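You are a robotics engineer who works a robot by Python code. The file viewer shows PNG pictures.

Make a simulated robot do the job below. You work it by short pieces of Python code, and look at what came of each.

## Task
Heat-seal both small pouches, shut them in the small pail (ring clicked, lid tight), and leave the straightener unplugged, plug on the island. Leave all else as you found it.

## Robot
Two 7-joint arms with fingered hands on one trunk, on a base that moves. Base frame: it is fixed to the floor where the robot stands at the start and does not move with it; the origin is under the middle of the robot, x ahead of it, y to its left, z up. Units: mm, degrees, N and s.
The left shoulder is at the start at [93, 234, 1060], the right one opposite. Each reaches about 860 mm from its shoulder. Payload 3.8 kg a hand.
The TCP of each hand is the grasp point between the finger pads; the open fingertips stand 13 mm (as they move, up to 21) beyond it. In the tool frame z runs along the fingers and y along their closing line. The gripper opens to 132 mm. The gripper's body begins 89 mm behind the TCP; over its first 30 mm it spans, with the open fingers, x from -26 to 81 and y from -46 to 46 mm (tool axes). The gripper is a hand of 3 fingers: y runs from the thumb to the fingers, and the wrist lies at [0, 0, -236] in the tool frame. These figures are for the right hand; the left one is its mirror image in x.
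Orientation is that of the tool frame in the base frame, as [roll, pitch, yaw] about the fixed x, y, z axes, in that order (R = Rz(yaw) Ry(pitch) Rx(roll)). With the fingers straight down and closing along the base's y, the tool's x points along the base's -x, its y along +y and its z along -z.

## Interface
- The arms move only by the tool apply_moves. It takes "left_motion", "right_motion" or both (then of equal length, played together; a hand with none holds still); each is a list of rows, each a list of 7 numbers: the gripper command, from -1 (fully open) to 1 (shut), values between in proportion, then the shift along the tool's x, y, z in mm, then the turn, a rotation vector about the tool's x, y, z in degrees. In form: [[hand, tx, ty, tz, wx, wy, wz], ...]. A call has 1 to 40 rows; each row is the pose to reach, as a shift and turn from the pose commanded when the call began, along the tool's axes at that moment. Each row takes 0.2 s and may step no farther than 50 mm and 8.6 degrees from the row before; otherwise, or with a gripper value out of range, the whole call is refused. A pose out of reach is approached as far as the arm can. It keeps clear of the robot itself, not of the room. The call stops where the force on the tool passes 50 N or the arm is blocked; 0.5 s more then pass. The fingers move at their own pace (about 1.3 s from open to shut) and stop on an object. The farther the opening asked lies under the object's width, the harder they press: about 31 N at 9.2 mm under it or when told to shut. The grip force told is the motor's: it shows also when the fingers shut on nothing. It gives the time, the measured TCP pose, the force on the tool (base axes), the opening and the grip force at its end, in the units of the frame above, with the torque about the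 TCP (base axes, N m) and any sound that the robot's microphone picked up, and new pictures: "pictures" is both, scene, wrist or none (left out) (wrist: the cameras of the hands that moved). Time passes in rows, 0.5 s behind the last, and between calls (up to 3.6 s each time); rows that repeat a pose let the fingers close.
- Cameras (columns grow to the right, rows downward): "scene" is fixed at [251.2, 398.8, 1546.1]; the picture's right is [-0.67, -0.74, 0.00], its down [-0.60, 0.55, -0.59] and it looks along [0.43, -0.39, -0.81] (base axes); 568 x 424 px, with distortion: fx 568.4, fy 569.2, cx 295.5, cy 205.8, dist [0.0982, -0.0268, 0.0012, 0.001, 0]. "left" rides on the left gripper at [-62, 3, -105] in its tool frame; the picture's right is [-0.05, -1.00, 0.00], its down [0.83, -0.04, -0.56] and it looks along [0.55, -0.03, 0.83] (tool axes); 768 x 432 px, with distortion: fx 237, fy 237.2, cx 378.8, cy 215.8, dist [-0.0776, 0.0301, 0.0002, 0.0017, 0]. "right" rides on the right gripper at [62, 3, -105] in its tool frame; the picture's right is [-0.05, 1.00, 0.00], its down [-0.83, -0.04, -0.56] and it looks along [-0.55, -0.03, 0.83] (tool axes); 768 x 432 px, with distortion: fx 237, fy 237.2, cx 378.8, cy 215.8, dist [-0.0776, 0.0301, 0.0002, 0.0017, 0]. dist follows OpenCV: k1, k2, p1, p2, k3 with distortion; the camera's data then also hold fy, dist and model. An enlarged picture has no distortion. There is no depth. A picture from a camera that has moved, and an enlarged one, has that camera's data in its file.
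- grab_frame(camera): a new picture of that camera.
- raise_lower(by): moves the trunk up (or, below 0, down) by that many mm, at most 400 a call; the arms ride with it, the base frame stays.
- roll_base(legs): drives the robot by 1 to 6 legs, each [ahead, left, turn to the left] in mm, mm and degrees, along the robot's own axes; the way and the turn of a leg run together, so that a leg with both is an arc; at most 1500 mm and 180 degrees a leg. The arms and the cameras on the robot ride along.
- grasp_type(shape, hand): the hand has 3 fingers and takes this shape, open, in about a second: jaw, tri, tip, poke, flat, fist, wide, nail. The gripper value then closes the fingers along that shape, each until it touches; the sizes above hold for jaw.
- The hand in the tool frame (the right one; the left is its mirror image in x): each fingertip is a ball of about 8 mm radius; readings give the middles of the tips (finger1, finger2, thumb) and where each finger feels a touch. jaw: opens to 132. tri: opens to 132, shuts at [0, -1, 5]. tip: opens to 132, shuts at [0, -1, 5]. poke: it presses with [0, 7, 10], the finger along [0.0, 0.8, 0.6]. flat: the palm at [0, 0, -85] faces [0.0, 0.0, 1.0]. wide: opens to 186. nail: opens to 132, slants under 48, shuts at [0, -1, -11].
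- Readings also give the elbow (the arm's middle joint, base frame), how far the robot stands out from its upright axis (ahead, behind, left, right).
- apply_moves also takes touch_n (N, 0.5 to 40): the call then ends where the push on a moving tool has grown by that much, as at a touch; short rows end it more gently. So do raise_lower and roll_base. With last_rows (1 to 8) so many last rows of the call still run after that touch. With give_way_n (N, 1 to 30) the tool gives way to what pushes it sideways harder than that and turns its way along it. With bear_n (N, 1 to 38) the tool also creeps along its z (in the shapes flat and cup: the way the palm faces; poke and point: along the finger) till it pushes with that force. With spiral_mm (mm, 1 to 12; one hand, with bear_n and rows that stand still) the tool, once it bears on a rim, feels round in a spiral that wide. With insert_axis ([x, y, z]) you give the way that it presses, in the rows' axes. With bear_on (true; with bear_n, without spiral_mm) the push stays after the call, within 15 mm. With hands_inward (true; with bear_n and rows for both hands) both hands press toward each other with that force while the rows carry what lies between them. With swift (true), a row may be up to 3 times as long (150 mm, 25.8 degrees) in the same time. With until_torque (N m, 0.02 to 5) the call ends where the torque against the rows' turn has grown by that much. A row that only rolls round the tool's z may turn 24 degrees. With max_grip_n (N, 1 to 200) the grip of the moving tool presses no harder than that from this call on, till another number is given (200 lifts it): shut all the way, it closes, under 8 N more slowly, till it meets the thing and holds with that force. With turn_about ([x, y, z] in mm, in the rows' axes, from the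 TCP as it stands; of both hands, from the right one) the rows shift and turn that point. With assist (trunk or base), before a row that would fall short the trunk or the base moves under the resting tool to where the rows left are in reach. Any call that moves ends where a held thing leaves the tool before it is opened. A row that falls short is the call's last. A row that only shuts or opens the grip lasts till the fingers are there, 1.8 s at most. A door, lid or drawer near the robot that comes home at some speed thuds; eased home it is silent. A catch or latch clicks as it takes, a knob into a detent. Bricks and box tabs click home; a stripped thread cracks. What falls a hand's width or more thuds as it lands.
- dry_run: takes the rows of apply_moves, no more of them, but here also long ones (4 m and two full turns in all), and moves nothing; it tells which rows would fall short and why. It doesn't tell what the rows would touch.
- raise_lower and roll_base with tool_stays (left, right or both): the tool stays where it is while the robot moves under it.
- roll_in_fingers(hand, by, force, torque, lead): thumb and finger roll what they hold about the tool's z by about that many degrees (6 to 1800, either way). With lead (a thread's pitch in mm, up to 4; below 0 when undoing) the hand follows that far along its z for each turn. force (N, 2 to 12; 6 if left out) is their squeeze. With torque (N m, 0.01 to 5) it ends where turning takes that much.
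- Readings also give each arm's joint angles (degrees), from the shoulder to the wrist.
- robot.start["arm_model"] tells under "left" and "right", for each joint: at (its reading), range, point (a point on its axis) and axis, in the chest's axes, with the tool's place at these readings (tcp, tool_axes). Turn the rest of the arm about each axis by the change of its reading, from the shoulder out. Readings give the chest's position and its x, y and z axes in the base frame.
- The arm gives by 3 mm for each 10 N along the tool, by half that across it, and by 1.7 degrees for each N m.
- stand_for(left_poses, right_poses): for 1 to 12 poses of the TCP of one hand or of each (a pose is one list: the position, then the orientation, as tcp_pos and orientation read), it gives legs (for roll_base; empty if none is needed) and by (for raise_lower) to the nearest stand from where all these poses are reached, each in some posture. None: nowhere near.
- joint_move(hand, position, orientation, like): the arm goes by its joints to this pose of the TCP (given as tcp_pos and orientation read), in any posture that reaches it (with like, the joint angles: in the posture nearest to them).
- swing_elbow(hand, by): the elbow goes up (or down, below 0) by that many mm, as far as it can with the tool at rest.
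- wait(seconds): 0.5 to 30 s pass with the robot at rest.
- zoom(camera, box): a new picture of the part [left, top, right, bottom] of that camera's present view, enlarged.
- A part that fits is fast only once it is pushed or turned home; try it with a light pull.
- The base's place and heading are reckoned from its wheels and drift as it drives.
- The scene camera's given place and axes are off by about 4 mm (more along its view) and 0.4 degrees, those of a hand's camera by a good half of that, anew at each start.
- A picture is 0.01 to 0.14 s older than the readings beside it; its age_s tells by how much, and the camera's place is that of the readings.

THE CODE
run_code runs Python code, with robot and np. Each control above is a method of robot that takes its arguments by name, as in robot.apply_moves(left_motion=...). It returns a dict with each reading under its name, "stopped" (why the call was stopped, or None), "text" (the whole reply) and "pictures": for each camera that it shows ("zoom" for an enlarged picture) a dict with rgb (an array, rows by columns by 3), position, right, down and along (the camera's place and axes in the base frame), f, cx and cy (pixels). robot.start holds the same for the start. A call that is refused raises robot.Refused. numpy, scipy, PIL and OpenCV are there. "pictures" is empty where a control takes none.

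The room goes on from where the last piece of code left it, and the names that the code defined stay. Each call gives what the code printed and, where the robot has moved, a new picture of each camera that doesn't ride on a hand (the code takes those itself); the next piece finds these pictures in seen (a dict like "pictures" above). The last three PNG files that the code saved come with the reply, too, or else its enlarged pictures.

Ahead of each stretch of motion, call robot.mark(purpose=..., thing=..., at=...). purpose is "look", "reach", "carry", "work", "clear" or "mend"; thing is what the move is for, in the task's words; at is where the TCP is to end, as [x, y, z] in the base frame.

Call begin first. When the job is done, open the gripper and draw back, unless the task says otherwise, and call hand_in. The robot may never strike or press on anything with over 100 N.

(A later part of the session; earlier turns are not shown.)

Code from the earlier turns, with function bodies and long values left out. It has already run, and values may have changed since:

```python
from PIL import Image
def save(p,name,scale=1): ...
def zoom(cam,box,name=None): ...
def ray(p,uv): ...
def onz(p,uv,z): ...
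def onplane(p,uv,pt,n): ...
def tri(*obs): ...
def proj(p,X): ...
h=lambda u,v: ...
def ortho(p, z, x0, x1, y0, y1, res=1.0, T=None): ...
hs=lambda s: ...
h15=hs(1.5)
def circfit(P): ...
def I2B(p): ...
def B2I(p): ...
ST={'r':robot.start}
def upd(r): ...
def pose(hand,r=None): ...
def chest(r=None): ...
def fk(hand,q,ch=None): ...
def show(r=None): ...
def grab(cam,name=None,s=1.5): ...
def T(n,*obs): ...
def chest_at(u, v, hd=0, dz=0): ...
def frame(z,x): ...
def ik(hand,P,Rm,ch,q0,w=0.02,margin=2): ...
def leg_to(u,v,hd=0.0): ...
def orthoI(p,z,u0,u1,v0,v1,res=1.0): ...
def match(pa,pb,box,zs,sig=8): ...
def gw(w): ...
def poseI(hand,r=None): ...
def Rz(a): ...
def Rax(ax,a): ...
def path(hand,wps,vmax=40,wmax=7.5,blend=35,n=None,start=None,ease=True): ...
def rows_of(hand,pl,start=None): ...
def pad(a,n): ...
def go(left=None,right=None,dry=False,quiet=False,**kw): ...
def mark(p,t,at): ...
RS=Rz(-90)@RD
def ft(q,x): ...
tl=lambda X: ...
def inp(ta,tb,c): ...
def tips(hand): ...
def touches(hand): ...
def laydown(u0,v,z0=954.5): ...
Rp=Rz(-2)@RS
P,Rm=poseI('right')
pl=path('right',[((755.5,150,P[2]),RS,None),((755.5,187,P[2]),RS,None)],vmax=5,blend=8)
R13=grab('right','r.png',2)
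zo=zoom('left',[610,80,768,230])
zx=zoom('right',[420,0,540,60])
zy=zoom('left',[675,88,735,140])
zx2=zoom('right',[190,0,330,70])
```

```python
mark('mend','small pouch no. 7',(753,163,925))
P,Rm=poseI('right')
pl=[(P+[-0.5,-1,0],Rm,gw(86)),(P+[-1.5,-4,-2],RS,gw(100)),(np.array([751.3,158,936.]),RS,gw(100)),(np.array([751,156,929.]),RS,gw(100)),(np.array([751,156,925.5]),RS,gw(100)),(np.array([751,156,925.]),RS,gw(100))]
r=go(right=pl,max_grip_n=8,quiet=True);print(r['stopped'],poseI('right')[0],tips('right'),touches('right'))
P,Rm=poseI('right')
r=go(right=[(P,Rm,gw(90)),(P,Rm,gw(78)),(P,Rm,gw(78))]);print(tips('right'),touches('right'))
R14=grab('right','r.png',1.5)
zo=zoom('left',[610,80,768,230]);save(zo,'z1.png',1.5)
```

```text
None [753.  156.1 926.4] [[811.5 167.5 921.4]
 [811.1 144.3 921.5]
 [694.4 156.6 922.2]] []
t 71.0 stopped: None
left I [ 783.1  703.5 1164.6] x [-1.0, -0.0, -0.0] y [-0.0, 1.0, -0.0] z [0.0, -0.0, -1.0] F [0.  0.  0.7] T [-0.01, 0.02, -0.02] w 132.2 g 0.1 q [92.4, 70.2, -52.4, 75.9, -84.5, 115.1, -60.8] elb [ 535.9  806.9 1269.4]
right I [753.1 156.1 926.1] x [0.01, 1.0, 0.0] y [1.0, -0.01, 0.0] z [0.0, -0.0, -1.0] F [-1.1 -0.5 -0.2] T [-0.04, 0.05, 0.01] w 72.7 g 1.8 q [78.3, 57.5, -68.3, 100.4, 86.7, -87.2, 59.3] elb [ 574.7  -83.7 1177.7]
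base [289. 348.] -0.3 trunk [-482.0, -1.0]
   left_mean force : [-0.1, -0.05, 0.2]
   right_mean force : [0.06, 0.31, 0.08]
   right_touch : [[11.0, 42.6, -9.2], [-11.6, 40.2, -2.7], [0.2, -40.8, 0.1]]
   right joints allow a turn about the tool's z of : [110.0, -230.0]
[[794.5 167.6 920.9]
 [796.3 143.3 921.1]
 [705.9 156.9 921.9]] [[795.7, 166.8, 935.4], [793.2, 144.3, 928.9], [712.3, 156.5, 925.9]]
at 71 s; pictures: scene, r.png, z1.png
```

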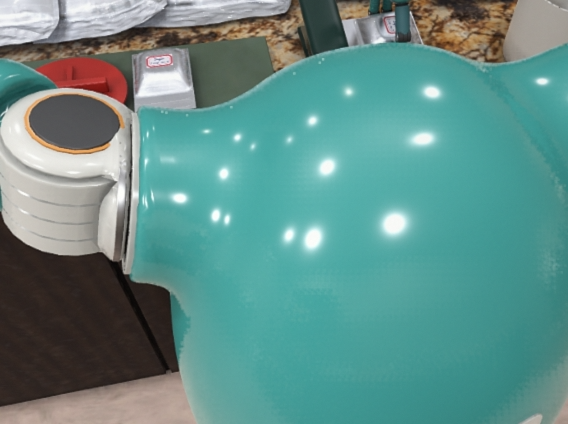

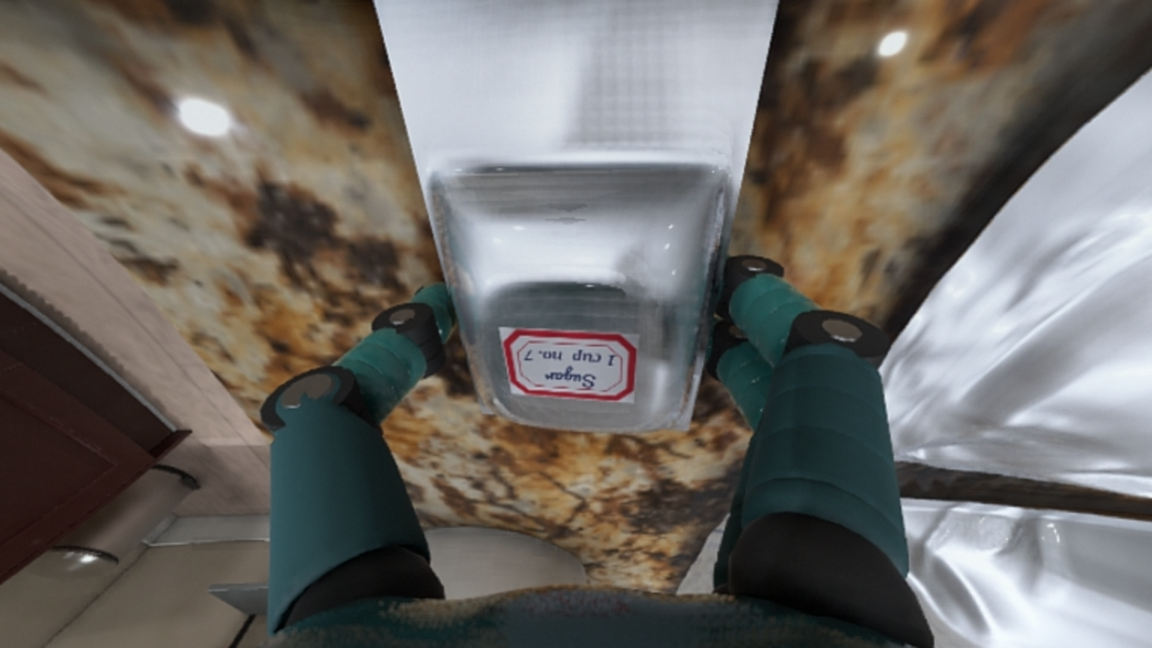

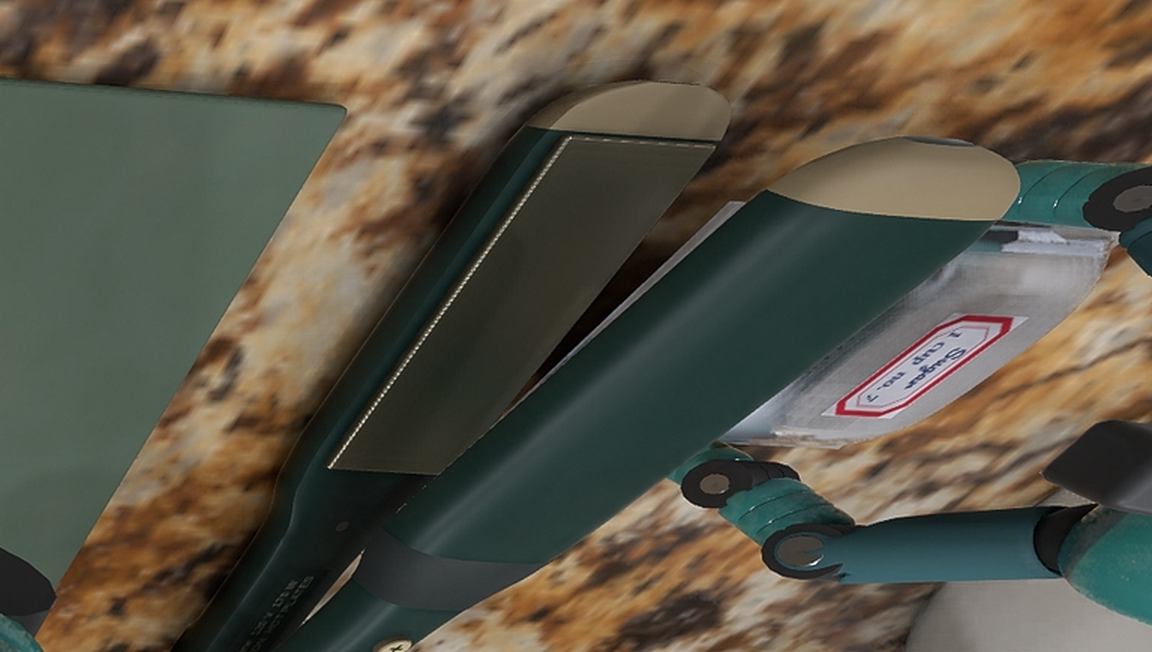

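```python
P,Rm=poseI('right')
pl=path('right',[(P+[3,3,0],Rz(9)@Rm,None),(P+[6,9,0],Rz(12)@Rm,None)],vmax=3,wmax=2.5,blend=2)
r=go(right=pl);print(tips('right'),touches('right'))
R14=grab('right','r.png',1.5)
zo=zoom('left',[610,80,768,230]);save(zo,'z1.png',1.5)
```

```text
t 72.9 stopped: None
left I [ 783.1  703.5 1164.3] x [-1.0, -0.0, 0.0] y [-0.0, 1.0, -0.0] z [0.0, -0.0, -1.0] F [ 0.4  0.1 -0.5] T [-0.01, 0.01, -0.03] w 132.2 g 0.1 q [92.3, 70.2, -52.4, 75.9, -84.5, 115.1, -60.8] elb [ 533.2  807.3 1274.1]
right I [758.9 164.5 926.2] x [-0.21, 0.98, -0.0] y [0.98, 0.21, 0.0] z [0.0, -0.0, -1.0] F [-0.6 -0.4  0. ] T [0.01, 0.06, -0.05] w 74.7 g 0.9 q [78.9, 55.7, -68.4, 98.5, 86.6, -87.5, 47.0] elb [ 576.2  -75.2 1176.9]
base [289. 348.] -0.3 trunk [-482.0, -1.0]
   right_touch : [[10.8, 43.4, -9.4], None, [-1.0, -42.0, -0.9]]
   right joints allow a turn about the tool's z of : [120.0, -220.0]
[[799.3 184.9 920.7]
 [804.  162.3 920.8]
 [710.7 153.9 921.6]] [[799.1, 184.1, 935.7], None, [718.0, 154.8, 927.0]]
at 73 s; pictures: scene, r.png, z1.png
```

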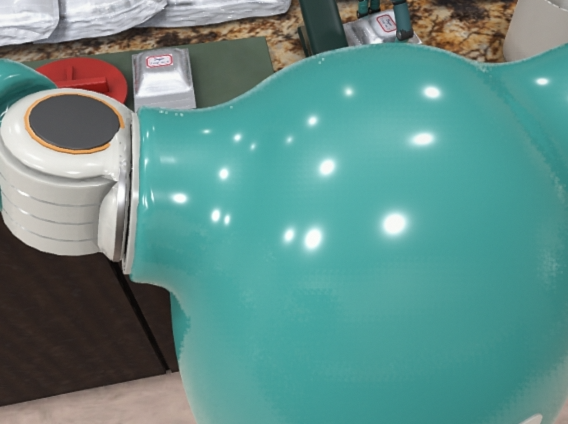

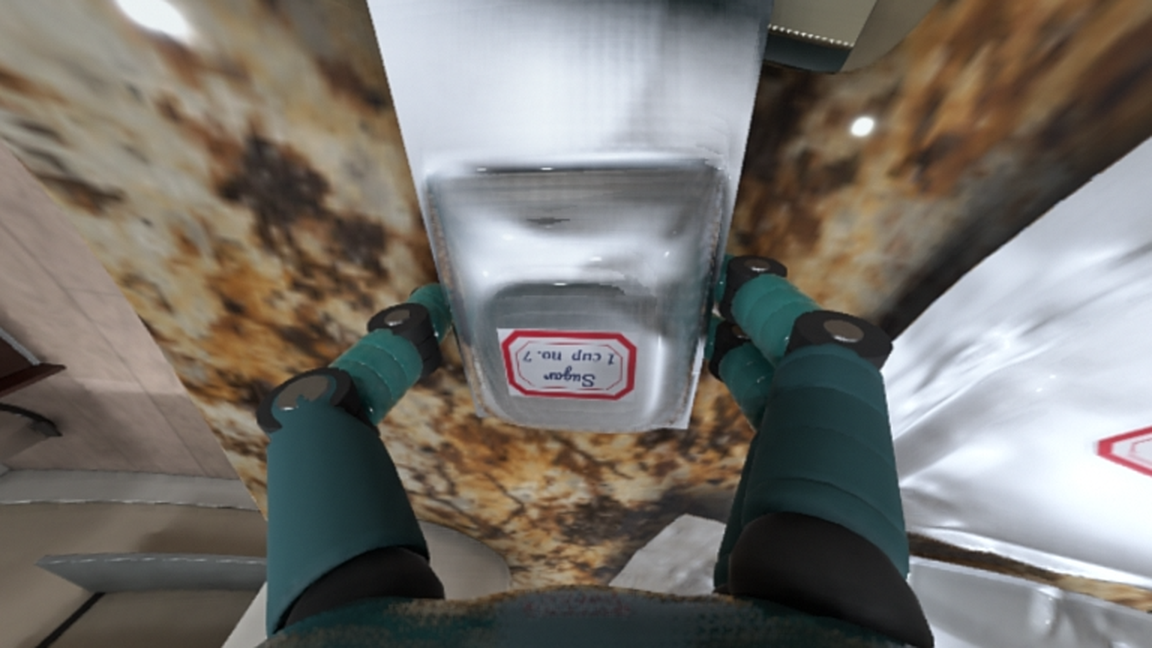

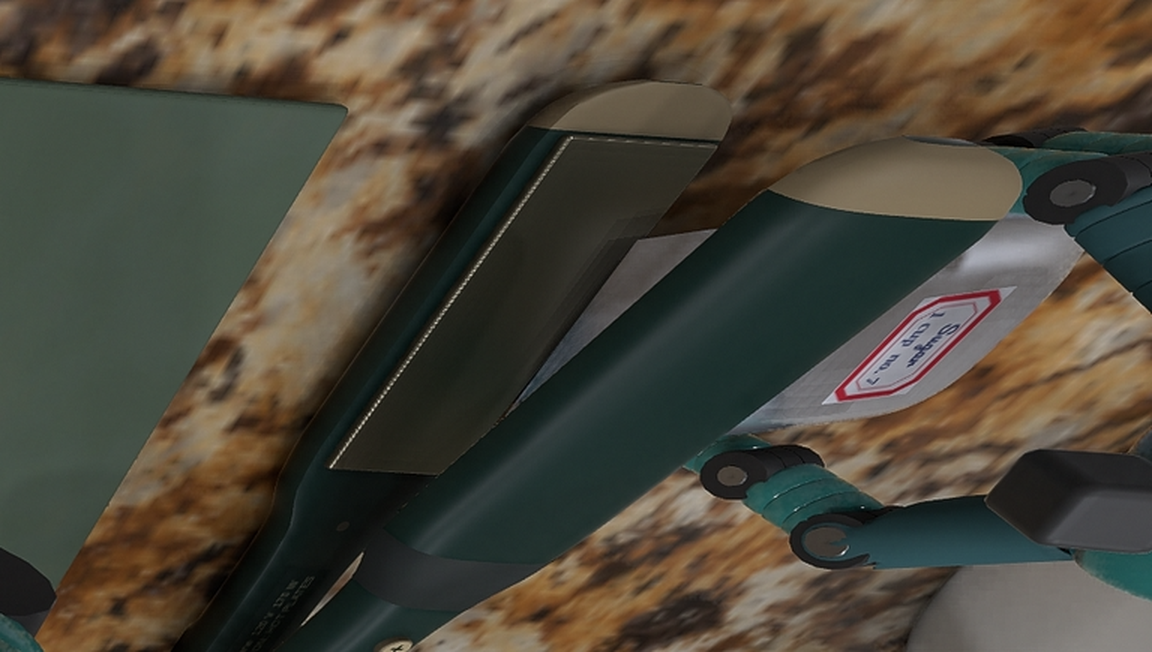

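```python
mark('carry','small pouch no. 7',(755.5,190,943))
P,Rm=poseI('right')
ey=Rm[:,1]
pl=[(P+ey*1,Rm,gw(84)),(P+ey*2,Rm,gw(94)),(P+ey*2+[0,0,6],Rm,gw(96)),(P+ey*2+[0,0,14],Rm,gw(94)),(P+ey*2+[0,0,16.5],Rm,gw(86)),(P+ey*2+[0,0,16.5],Rm,gw(66)),(P+ey*2+[0,0,16.5],Rm,gw(66)),(P+ey*2+[0,0,16.5],Rm,gw(66)),(P+ey*2+[0,0,16.5],Rm,gw(66))]
r=go(right=pl,max_grip_n=5);print(tips('right'),touches('right'))
R14=grab('right','r.png',1.5)
zo=zoom('left',[610,80,768,230]);save(zo,'z1.png',1.5)
```

```text
t 75.7 stopped: None
left I [ 783.1  703.5 1164.3] x [-1.0, -0.0, 0.0] y [-0.0, 1.0, -0.0] z [0.0, -0.0, -1.0] F [0.1 0.1 0.9] T [0.03, -0.04, -0.02] w 132.2 g 0.1 q [92.3, 70.2, -52.4, 75.9, -84.5, 115.1, -60.8] elb [ 533.2  807.3 1274.1]
right I [759.4 165.3 944.5] x [-0.21, 0.98, -0.0] y [0.98, 0.21, 0.0] z [0.0, -0.0, -1.0] F [ 1.2 -0.2  0.6] T [0.03, -0.05, -0.03] w 73.1 g 5.3 q [80.3, 56.1, -67.4, 98.5, 87.9, -89.1, 47.1] elb [ 579.8  -73.6 1185.3]
base [289. 348.] -0.3 trunk [-482.0, -1.0]
   left_mean force : [0.1, -0.09, 0.1]
   right_mean force : [0.77, -0.33, 0.94]
   right_touch : [[10.6, 38.4, 10.3], [-12.0, 37.5, 9.6], [0.3, -39.9, 6.7]]
   right joints allow a turn about the tool's z of : [120.0, -210.0]
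[[799.7 185.6 939. ]
 [803.2 162.9 939.1]
 [714.5 156.  940. ]] [[794.8, 183.6, 934.3], [798.6, 161.3, 935.1], [720.3, 157.3, 937.7]]
at 76 s; pictures: scene, r.png, z1.png
```

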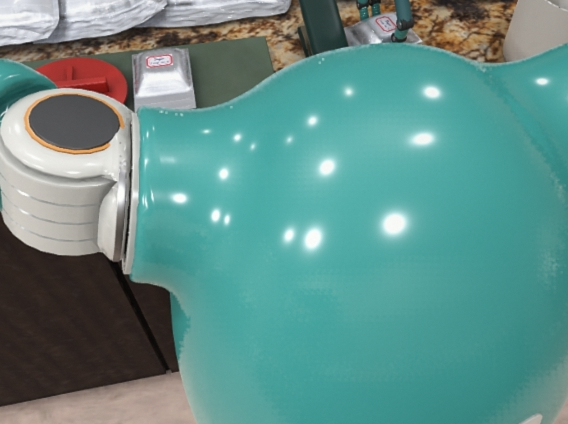

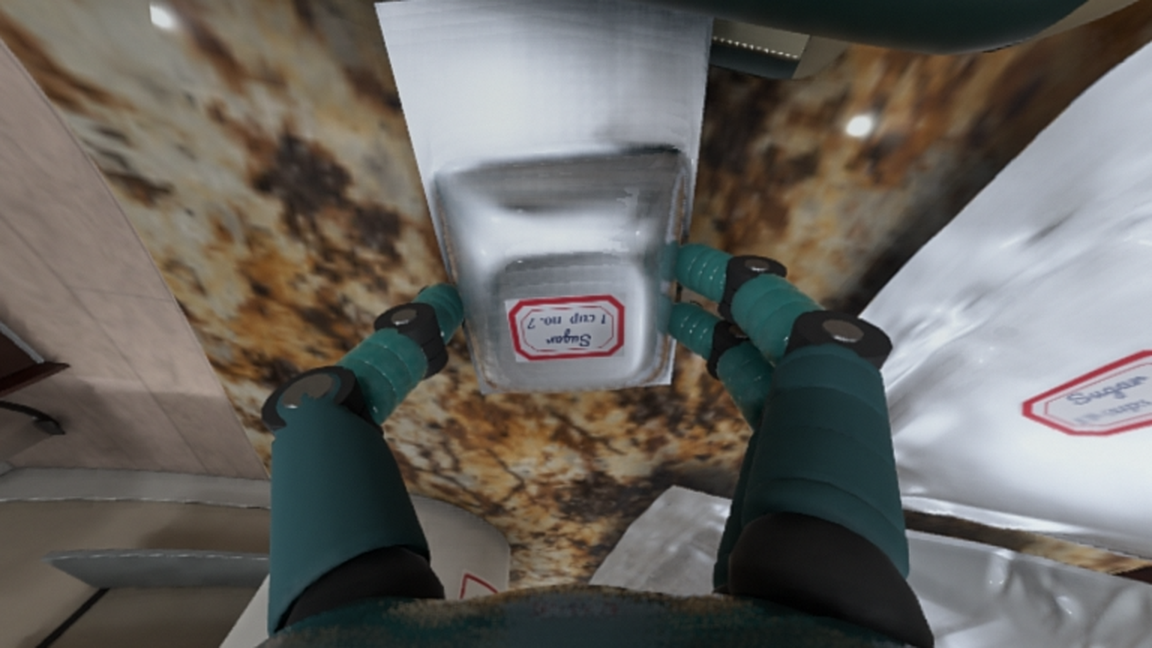

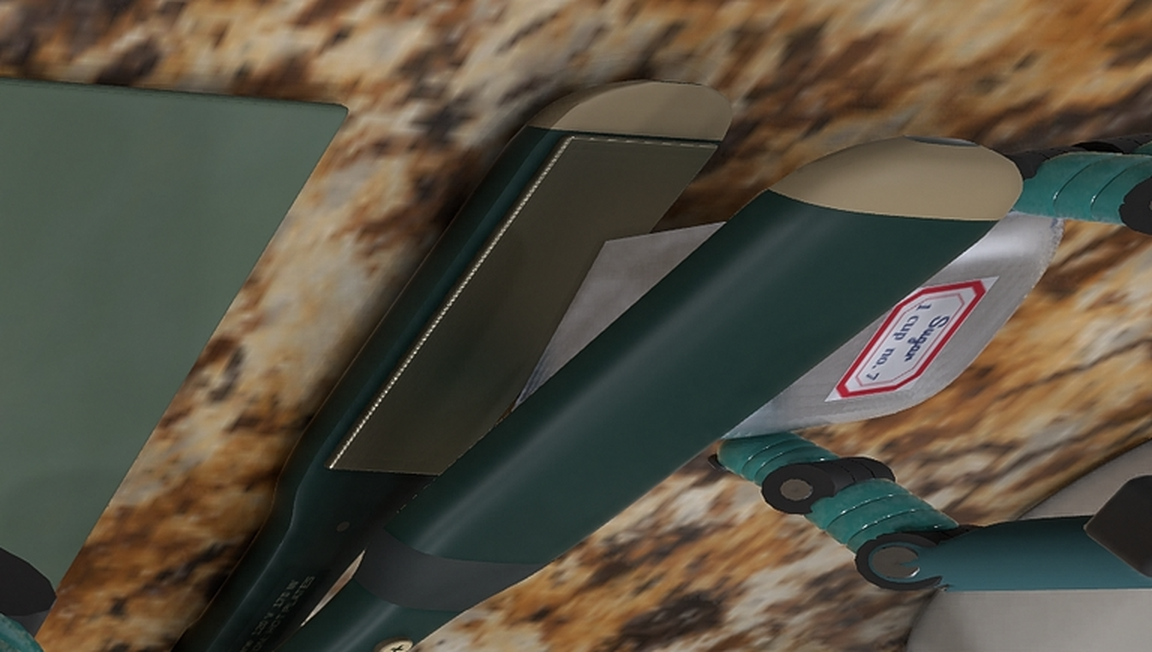

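```python
bf=B2I(onz(R14,h15(671,384),928.5));bn=B2I(onz(R14,h15(482,393),928.5));fn=B2I(onz(R14,h15(376,3),928.5))
print(bf,bn,fn,B2I(onz(zo,h15(604,241),929.3)))
ax=(fn-bn)/np.linalg.norm(fn-bn);yaw=np.degrees(np.arctan2(-ax[0],ax[1]));bc=(bf+bn)/2;print(yaw,bc,np.linalg.norm(fn-bn))
P,Rm=poseI('right')
bt=np.array([754.5,277.5-139,928.5])
Pt=bt+Rz(-yaw)@(P-bc);Rt=Rz(-yaw)@Rm;print(Pt)
pl=path('right',[(P+[-1,7,-0.7],Rz(-yaw*0.35)@Rm,None),(Pt+[0,-8,-1],Rt,None),(Pt+[0,1,-1],Rt,None)],vmax=4,wmax=2.2,blend=4)
r=go(right=pl,touch_n=7);print(tips('right'),touches('right'))
R15=grab('right','r.png',2)
zo=zoom('left',[610,80,768,230]);save(zo,'z1.png',2)
```

```text
[815.7 121.5 928.5] [729.3 102.4 928.5] [697.9 239.5 928.5] [784.2 258.  929.3]
12.903585641675111 [772.5 111.9 928.5] 140.70657983509196
[753.6 193.4 944.5]
t 78.0 stopped: None
left I [ 783.   703.4 1164.5] x [-1.0, -0.0, 0.0] y [-0.0, 1.0, -0.0] z [0.0, -0.0, -1.0] F [-0.5  0.7 -0.3] T [-0.0, 0.02, -0.01] w 132.2 g 0.0 q [92.3, 70.2, -52.4, 75.9, -84.5, 115.1, -60.8] elb [ 537.1  805.1 1271.8]
right I [753.1 193.3 943.1] x [0.02, 1.0, -0.01] y [1.0, -0.02, 0.0] z [0.0, -0.01, -1.0] F [ 0.  -2.   3.1] T [-0.03, 0.04, -0.01] w 67.1 g 3.9 q [81.2, 52.4, -67.4, 98.7, 87.1, -90.1, 63.9] elb [ 590.5  -58.6 1181.5]
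base [288.9 348. ] -0.3 trunk [-482.0, -1.0]
   right_touch : [[11.2, 34.7, 8.0], [-12.1, 34.4, 8.1], [1.2, -37.5, 6.0]]
   right joints allow a turn about the tool's z of : [110.0, -230.0]
[[793.7 204.  937.6]
 [792.5 180.7 938.4]
 [707.9 194.8 938.8]] [[788.0, 203.8, 935.1], [787.3, 180.5, 935.2], [715.6, 195.2, 937.0]]
at 78 s; pictures: scene, r.png, z1.png
```

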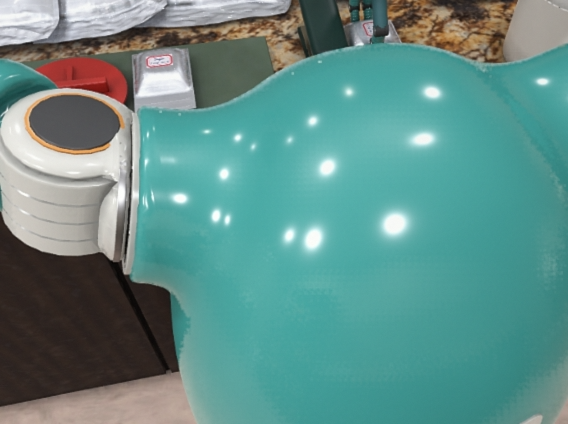

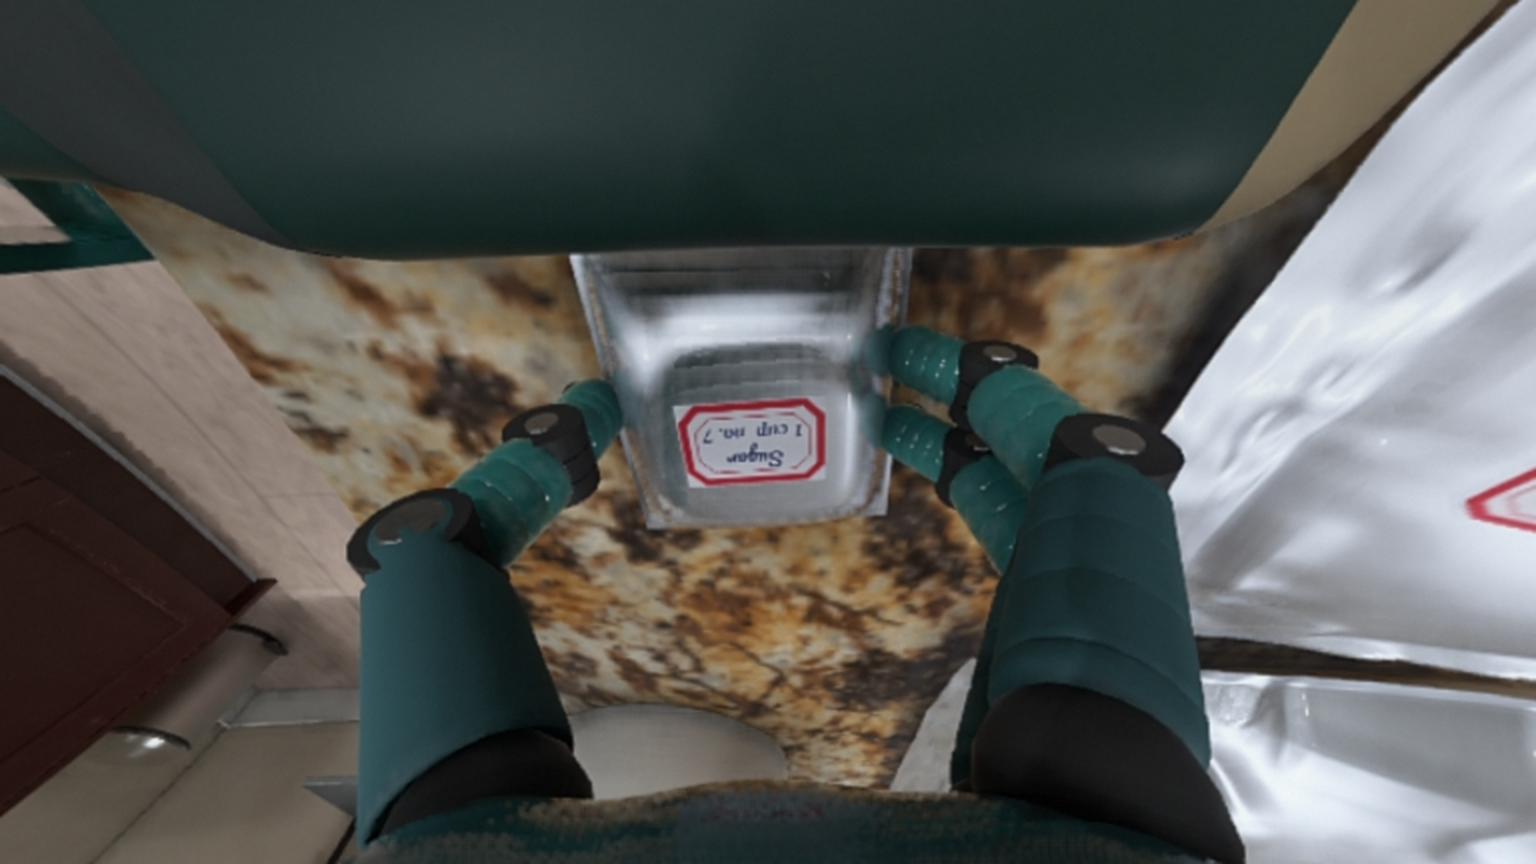

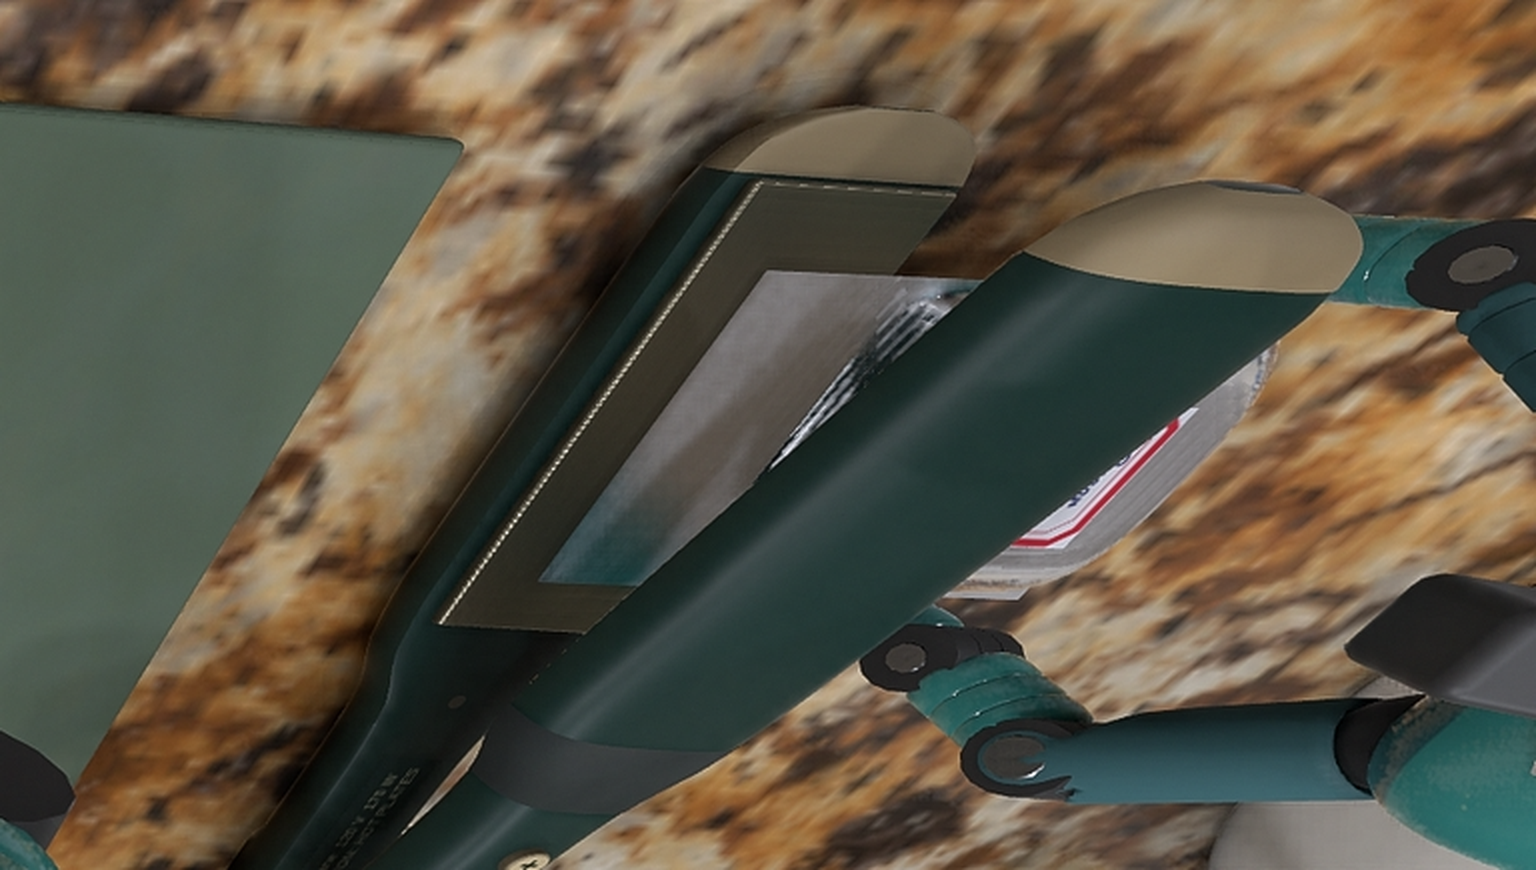

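```python
print([B2I(onz(zo,h(*q),929.3)) for q in [(766,270),(539,581),(762,182),(957,193),(439,623)]])
mark('work','straightener',(772,270,962))
P,Rm=poseI('right')
pl=path('right',[(P+[0,-1,4],None,gw(84)),((757,188,1000),RS,gw(80)),((762,225,1030),RS,gw(30)),((762,270,1028),RS,1.0),((762,270,1008),RS,1.0)],vmax=22,blend=25)
for p in pl: print(p[0],round(p[2],2))
r=go(right=[(P,Rm,gw(80))]+pl,max_grip_n=30);print(tips('right'),touches('right'))
R16=grab('right','r.png',1.5)
```

```text
[array([795.3, 277.2, 929.3]), array([712.1, 275.7, 929.3]), array([814.3, 293.7, 929.3]), array([814.5, 245.4, 929.3]), array([698. , 295.3, 929.3])]
[753.4 192.  951.1] -0.27
[754.6 190.7 967.2] -0.25
[756.1 190.2 986.8] -0.23
[ 757.9  196.2 1003.7] -0.09
[ 759.9  209.5 1017.4] 0.23
[ 761.4  226.4 1026.3] 0.55
[ 762.   245.4 1029.1] 0.75
[ 762.   264.9 1027.4] 0.96
[ 762.   270.  1016.1] 1.0
[ 762.  270. 1008.] 1.0
t 81.7 stopped: None
left I [ 783.1  703.5 1164.2] x [-1.0, 0.0, -0.0] y [0.0, 1.0, -0.0] z [0.0, -0.0, -1.0] F [ 0.2 -0.3  0. ] T [0.01, -0.0, 0.01] w 132.2 g 0.1 q [92.3, 70.1, -52.4, 75.9, -84.5, 115.1, -60.9] elb [ 537.1  805.1 1271.8]
right I [ 763.2  271.8 1008.4] x [-0.0, 1.0, 0.0] y [1.0, 0.0, 0.0] z [0.0, 0.0, -1.0] F [0.3 0.5 0.6] T [0.0, -0.02, 0.03] w 16.6 g 0.1 q [91.3, 42.2, -66.7, 90.4, 92.2, -95.2, 67.1] elb [ 620.2    8.5 1215. ]
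base [289. 348.] -0.3 trunk [-482.0, -1.0]
   right_touch : [[7.1, 10.9, 14.0], [-6.7, 11.8, 14.3], None]
   right joints allow a turn about the tool's z of : [100.0, -230.0]
[[ 777.7  283.9 1003.2]
 [ 776.2  260.3 1003.4]
 [ 743.7  272.1 1005. ]] [[774.1, 278.9, 994.4], [775.0, 265.1, 994.1], None]
at 82 s; pictures: scene, r.png
```

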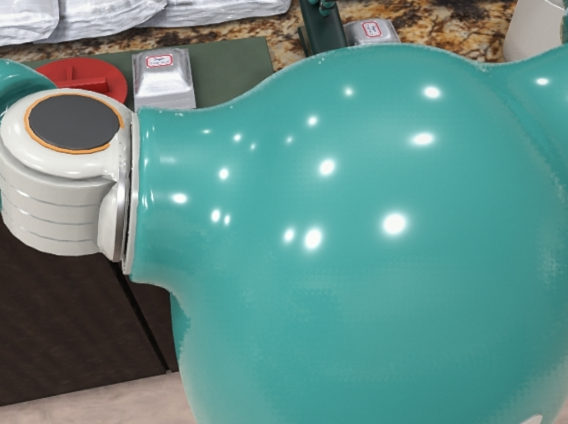

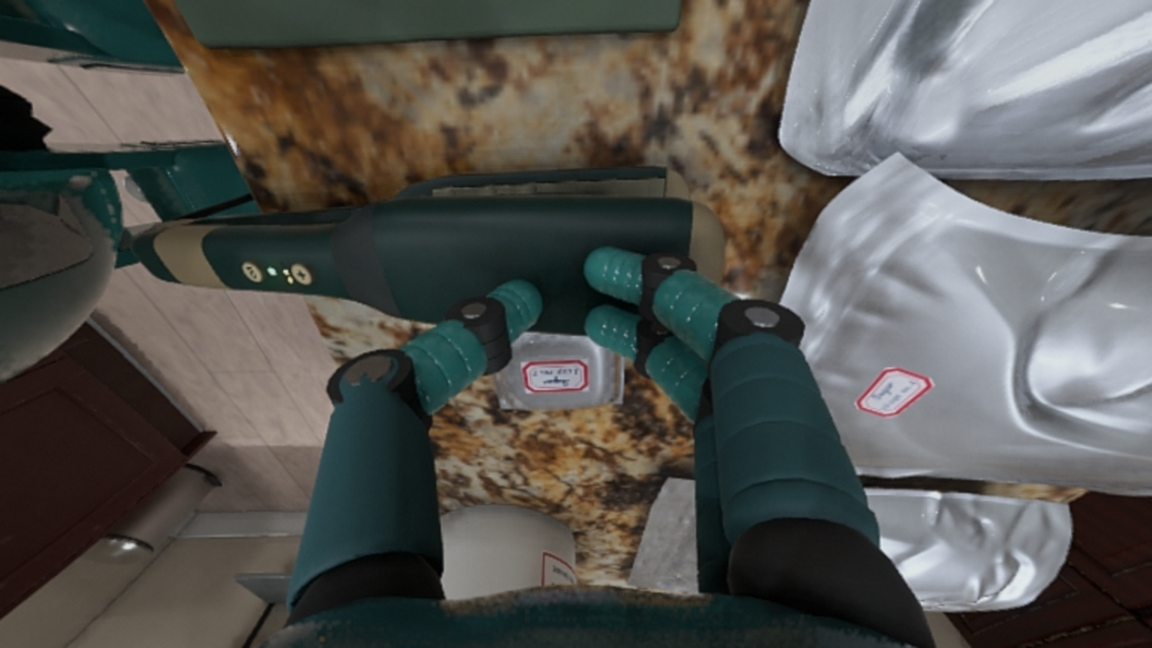

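```python
def press(hold_rows=14,N=24,v=270.5,up=None):
    P,Rm=poseI('right')
    pl=path('right',[((768,v,985),RS,None),((771,v,955),RS,None)],vmax=5,blend=5,ease=False)
    r=go(right=pl,touch_n=10,quiet=True);print(r['time_s'],r['stopped'],poseI('right')[0],B2I(r['right_contact_force']),r['right_width'],r['right_finger_force'])
    P,Rm=poseI('right')
    if P[2]>972: print('too high; not pressing');return None
    r=go(right=[(P,Rm,1.0)]*hold_rows,bear_n=N,quiet=True);print(r['time_s'],r['stopped'],poseI('right')[0],B2I(r['right_contact_force']),r['right_width'],r['right_finger_force'],touches('right'))
    zc_=zoom('left',[610,80,768,230])
    P,Rm=poseI('right')
    pl=path('right',up or [((767,v,990),RS,None),((763,v,1022),RS,None)],vmax=14,blend=5)
    r=go(right=pl)
    return zc_
zc_=press()
if zc_: save(zc_,'z2.png',1.5)
zo=zoom('left',[630,85,740,205]);save(zo,'z1.png',2)
```

```text
85.1 stopped in row 11 (right hand): the force on the tool changed by as much as was asked; the commanded pose now lies on the row's line, as far along as the tool got [770.4 271.  963.7] [-0.2 -0.   2.2] 0.0 29.7
88.0 None [770.  270.1 960.8] [-1.9 -1.6 24.1] 0.0 30.0 [None, None, [770.4, 271.7, 956.9]]
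t 90.5 stopped: None
left I [ 783.3  703.5 1165.3] x [-1.0, -0.0, -0.0] y [-0.0, 1.0, -0.0] z [0.0, 0.0, -1.0] F [-0.2 -0.5  0. ] T [-0.03, 0.02, -0.04] w 132.2 g 0.1 q [92.3, 70.2, -52.4, 76.0, -84.4, 115.2, -60.8] elb [ 531.6  808.3 1274.7]
right I [ 763.   270.6 1007.9] x [-0.0, 1.0, -0.01] y [1.0, 0.0, -0.0] z [-0.0, -0.01, -1.0] F [1.1 0.2 0. ] T [0.01, -0.01, 0.0] w 0.0 g 30.3 q [90.8, 41.4, -65.8, 89.6, 91.6, -96.8, 66.9] elb [ 621.    14.3 1209.7]
base [289. 348.] -0.3 trunk [-483.0, -1.0]
   right joints allow a turn about the tool's z of : [100.0, -230.0]
at 90 s; pictures: scene, z2.png, z1.png
```

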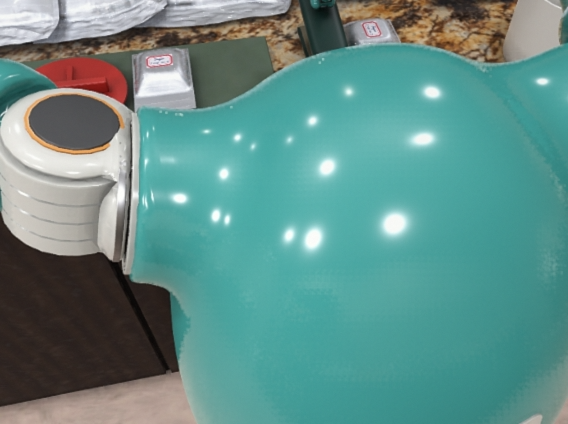

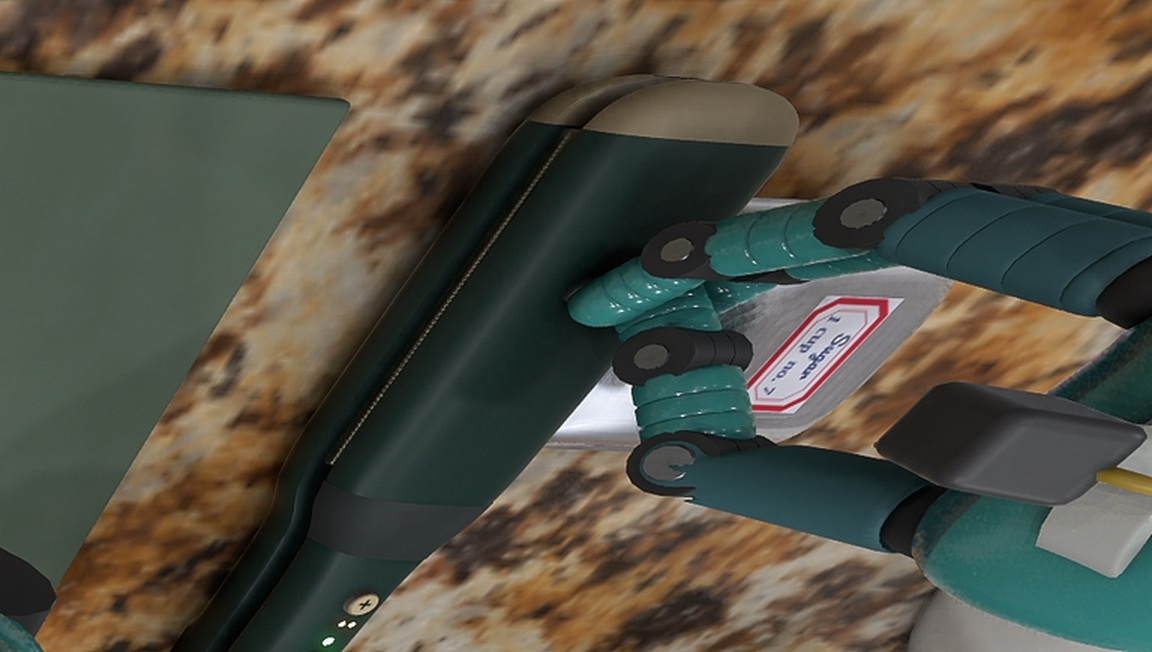

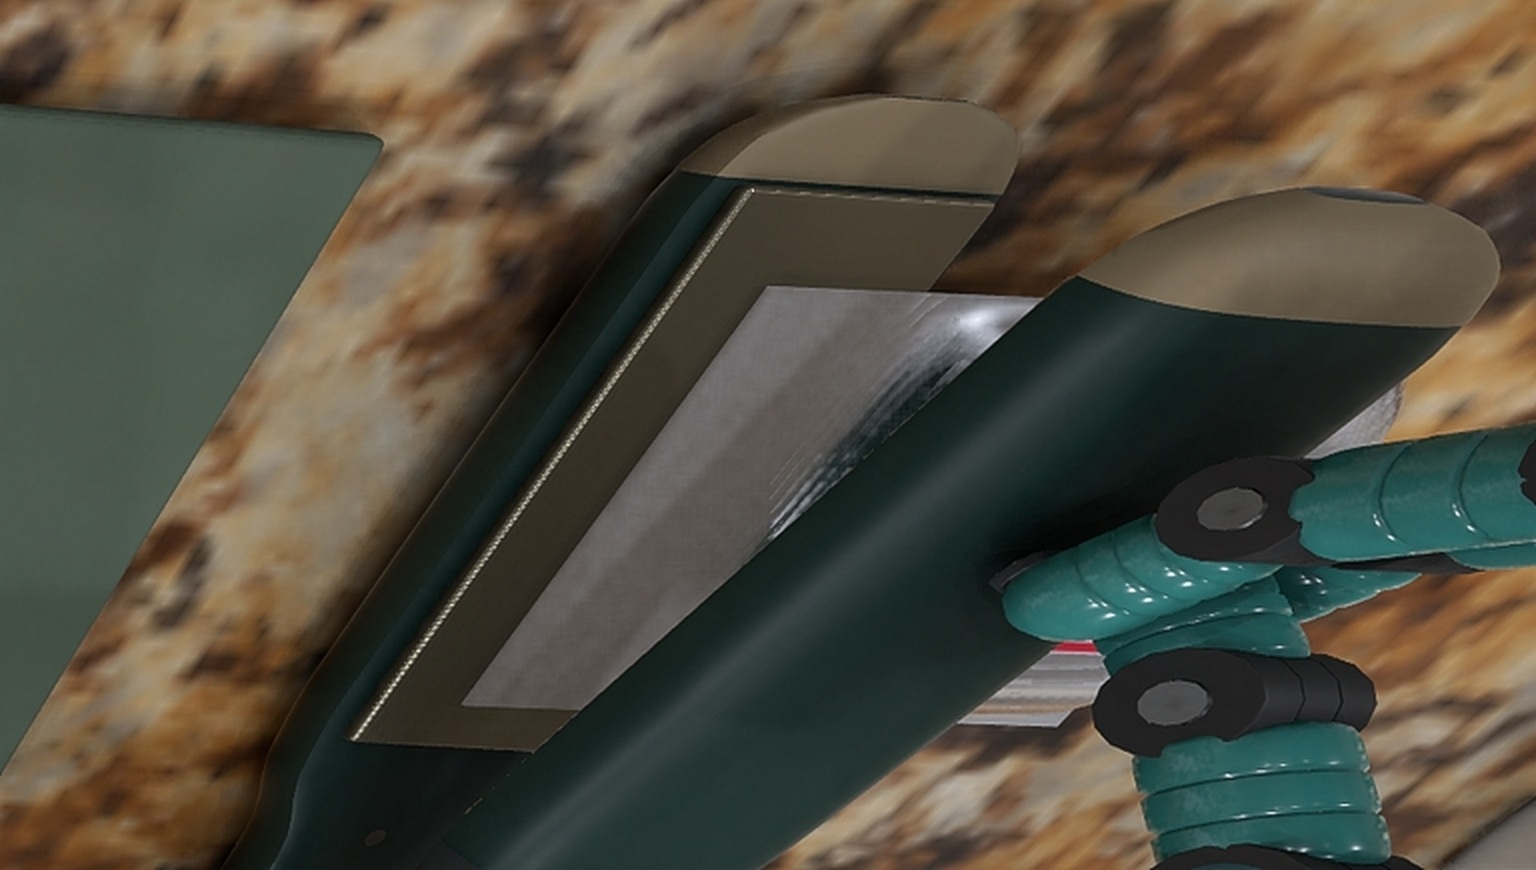

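```python
print(ST['r']['text'][-400:])
zo=zoom('left',[650,105,715,190]);save(zo,'z1.png',2)
R16=grab('right','r.png',2)
im=orthoI(zo,929.3,690,820,225,300,res=0.125);Image.fromarray(im).save('z2.png')
```

```text
, 41.4, -65.8, 89.6, 91.6, -96.8, 66.9]
right_elbow: [539.4, -308.1, 1209.7]
right joints allow a turn about the tool's z of: [100.0, -230.0]
trunk travel left (down, up): [-483.0, -1.0]
robot x, y, heading: [427.1, 149.1, -31.4]
stands out: [581.0, 280.0, 530.0, 401.0]
chest position: [410.4, 157.0, 1183.6]
chest axes: [[0.8517, -0.5111, -0.1157], [0.5145, 0.8575, 0.0], [0.0992, -0.0596, 0.9933]]
at 90 s; pictures: z1.png, r.png, z2.png
```

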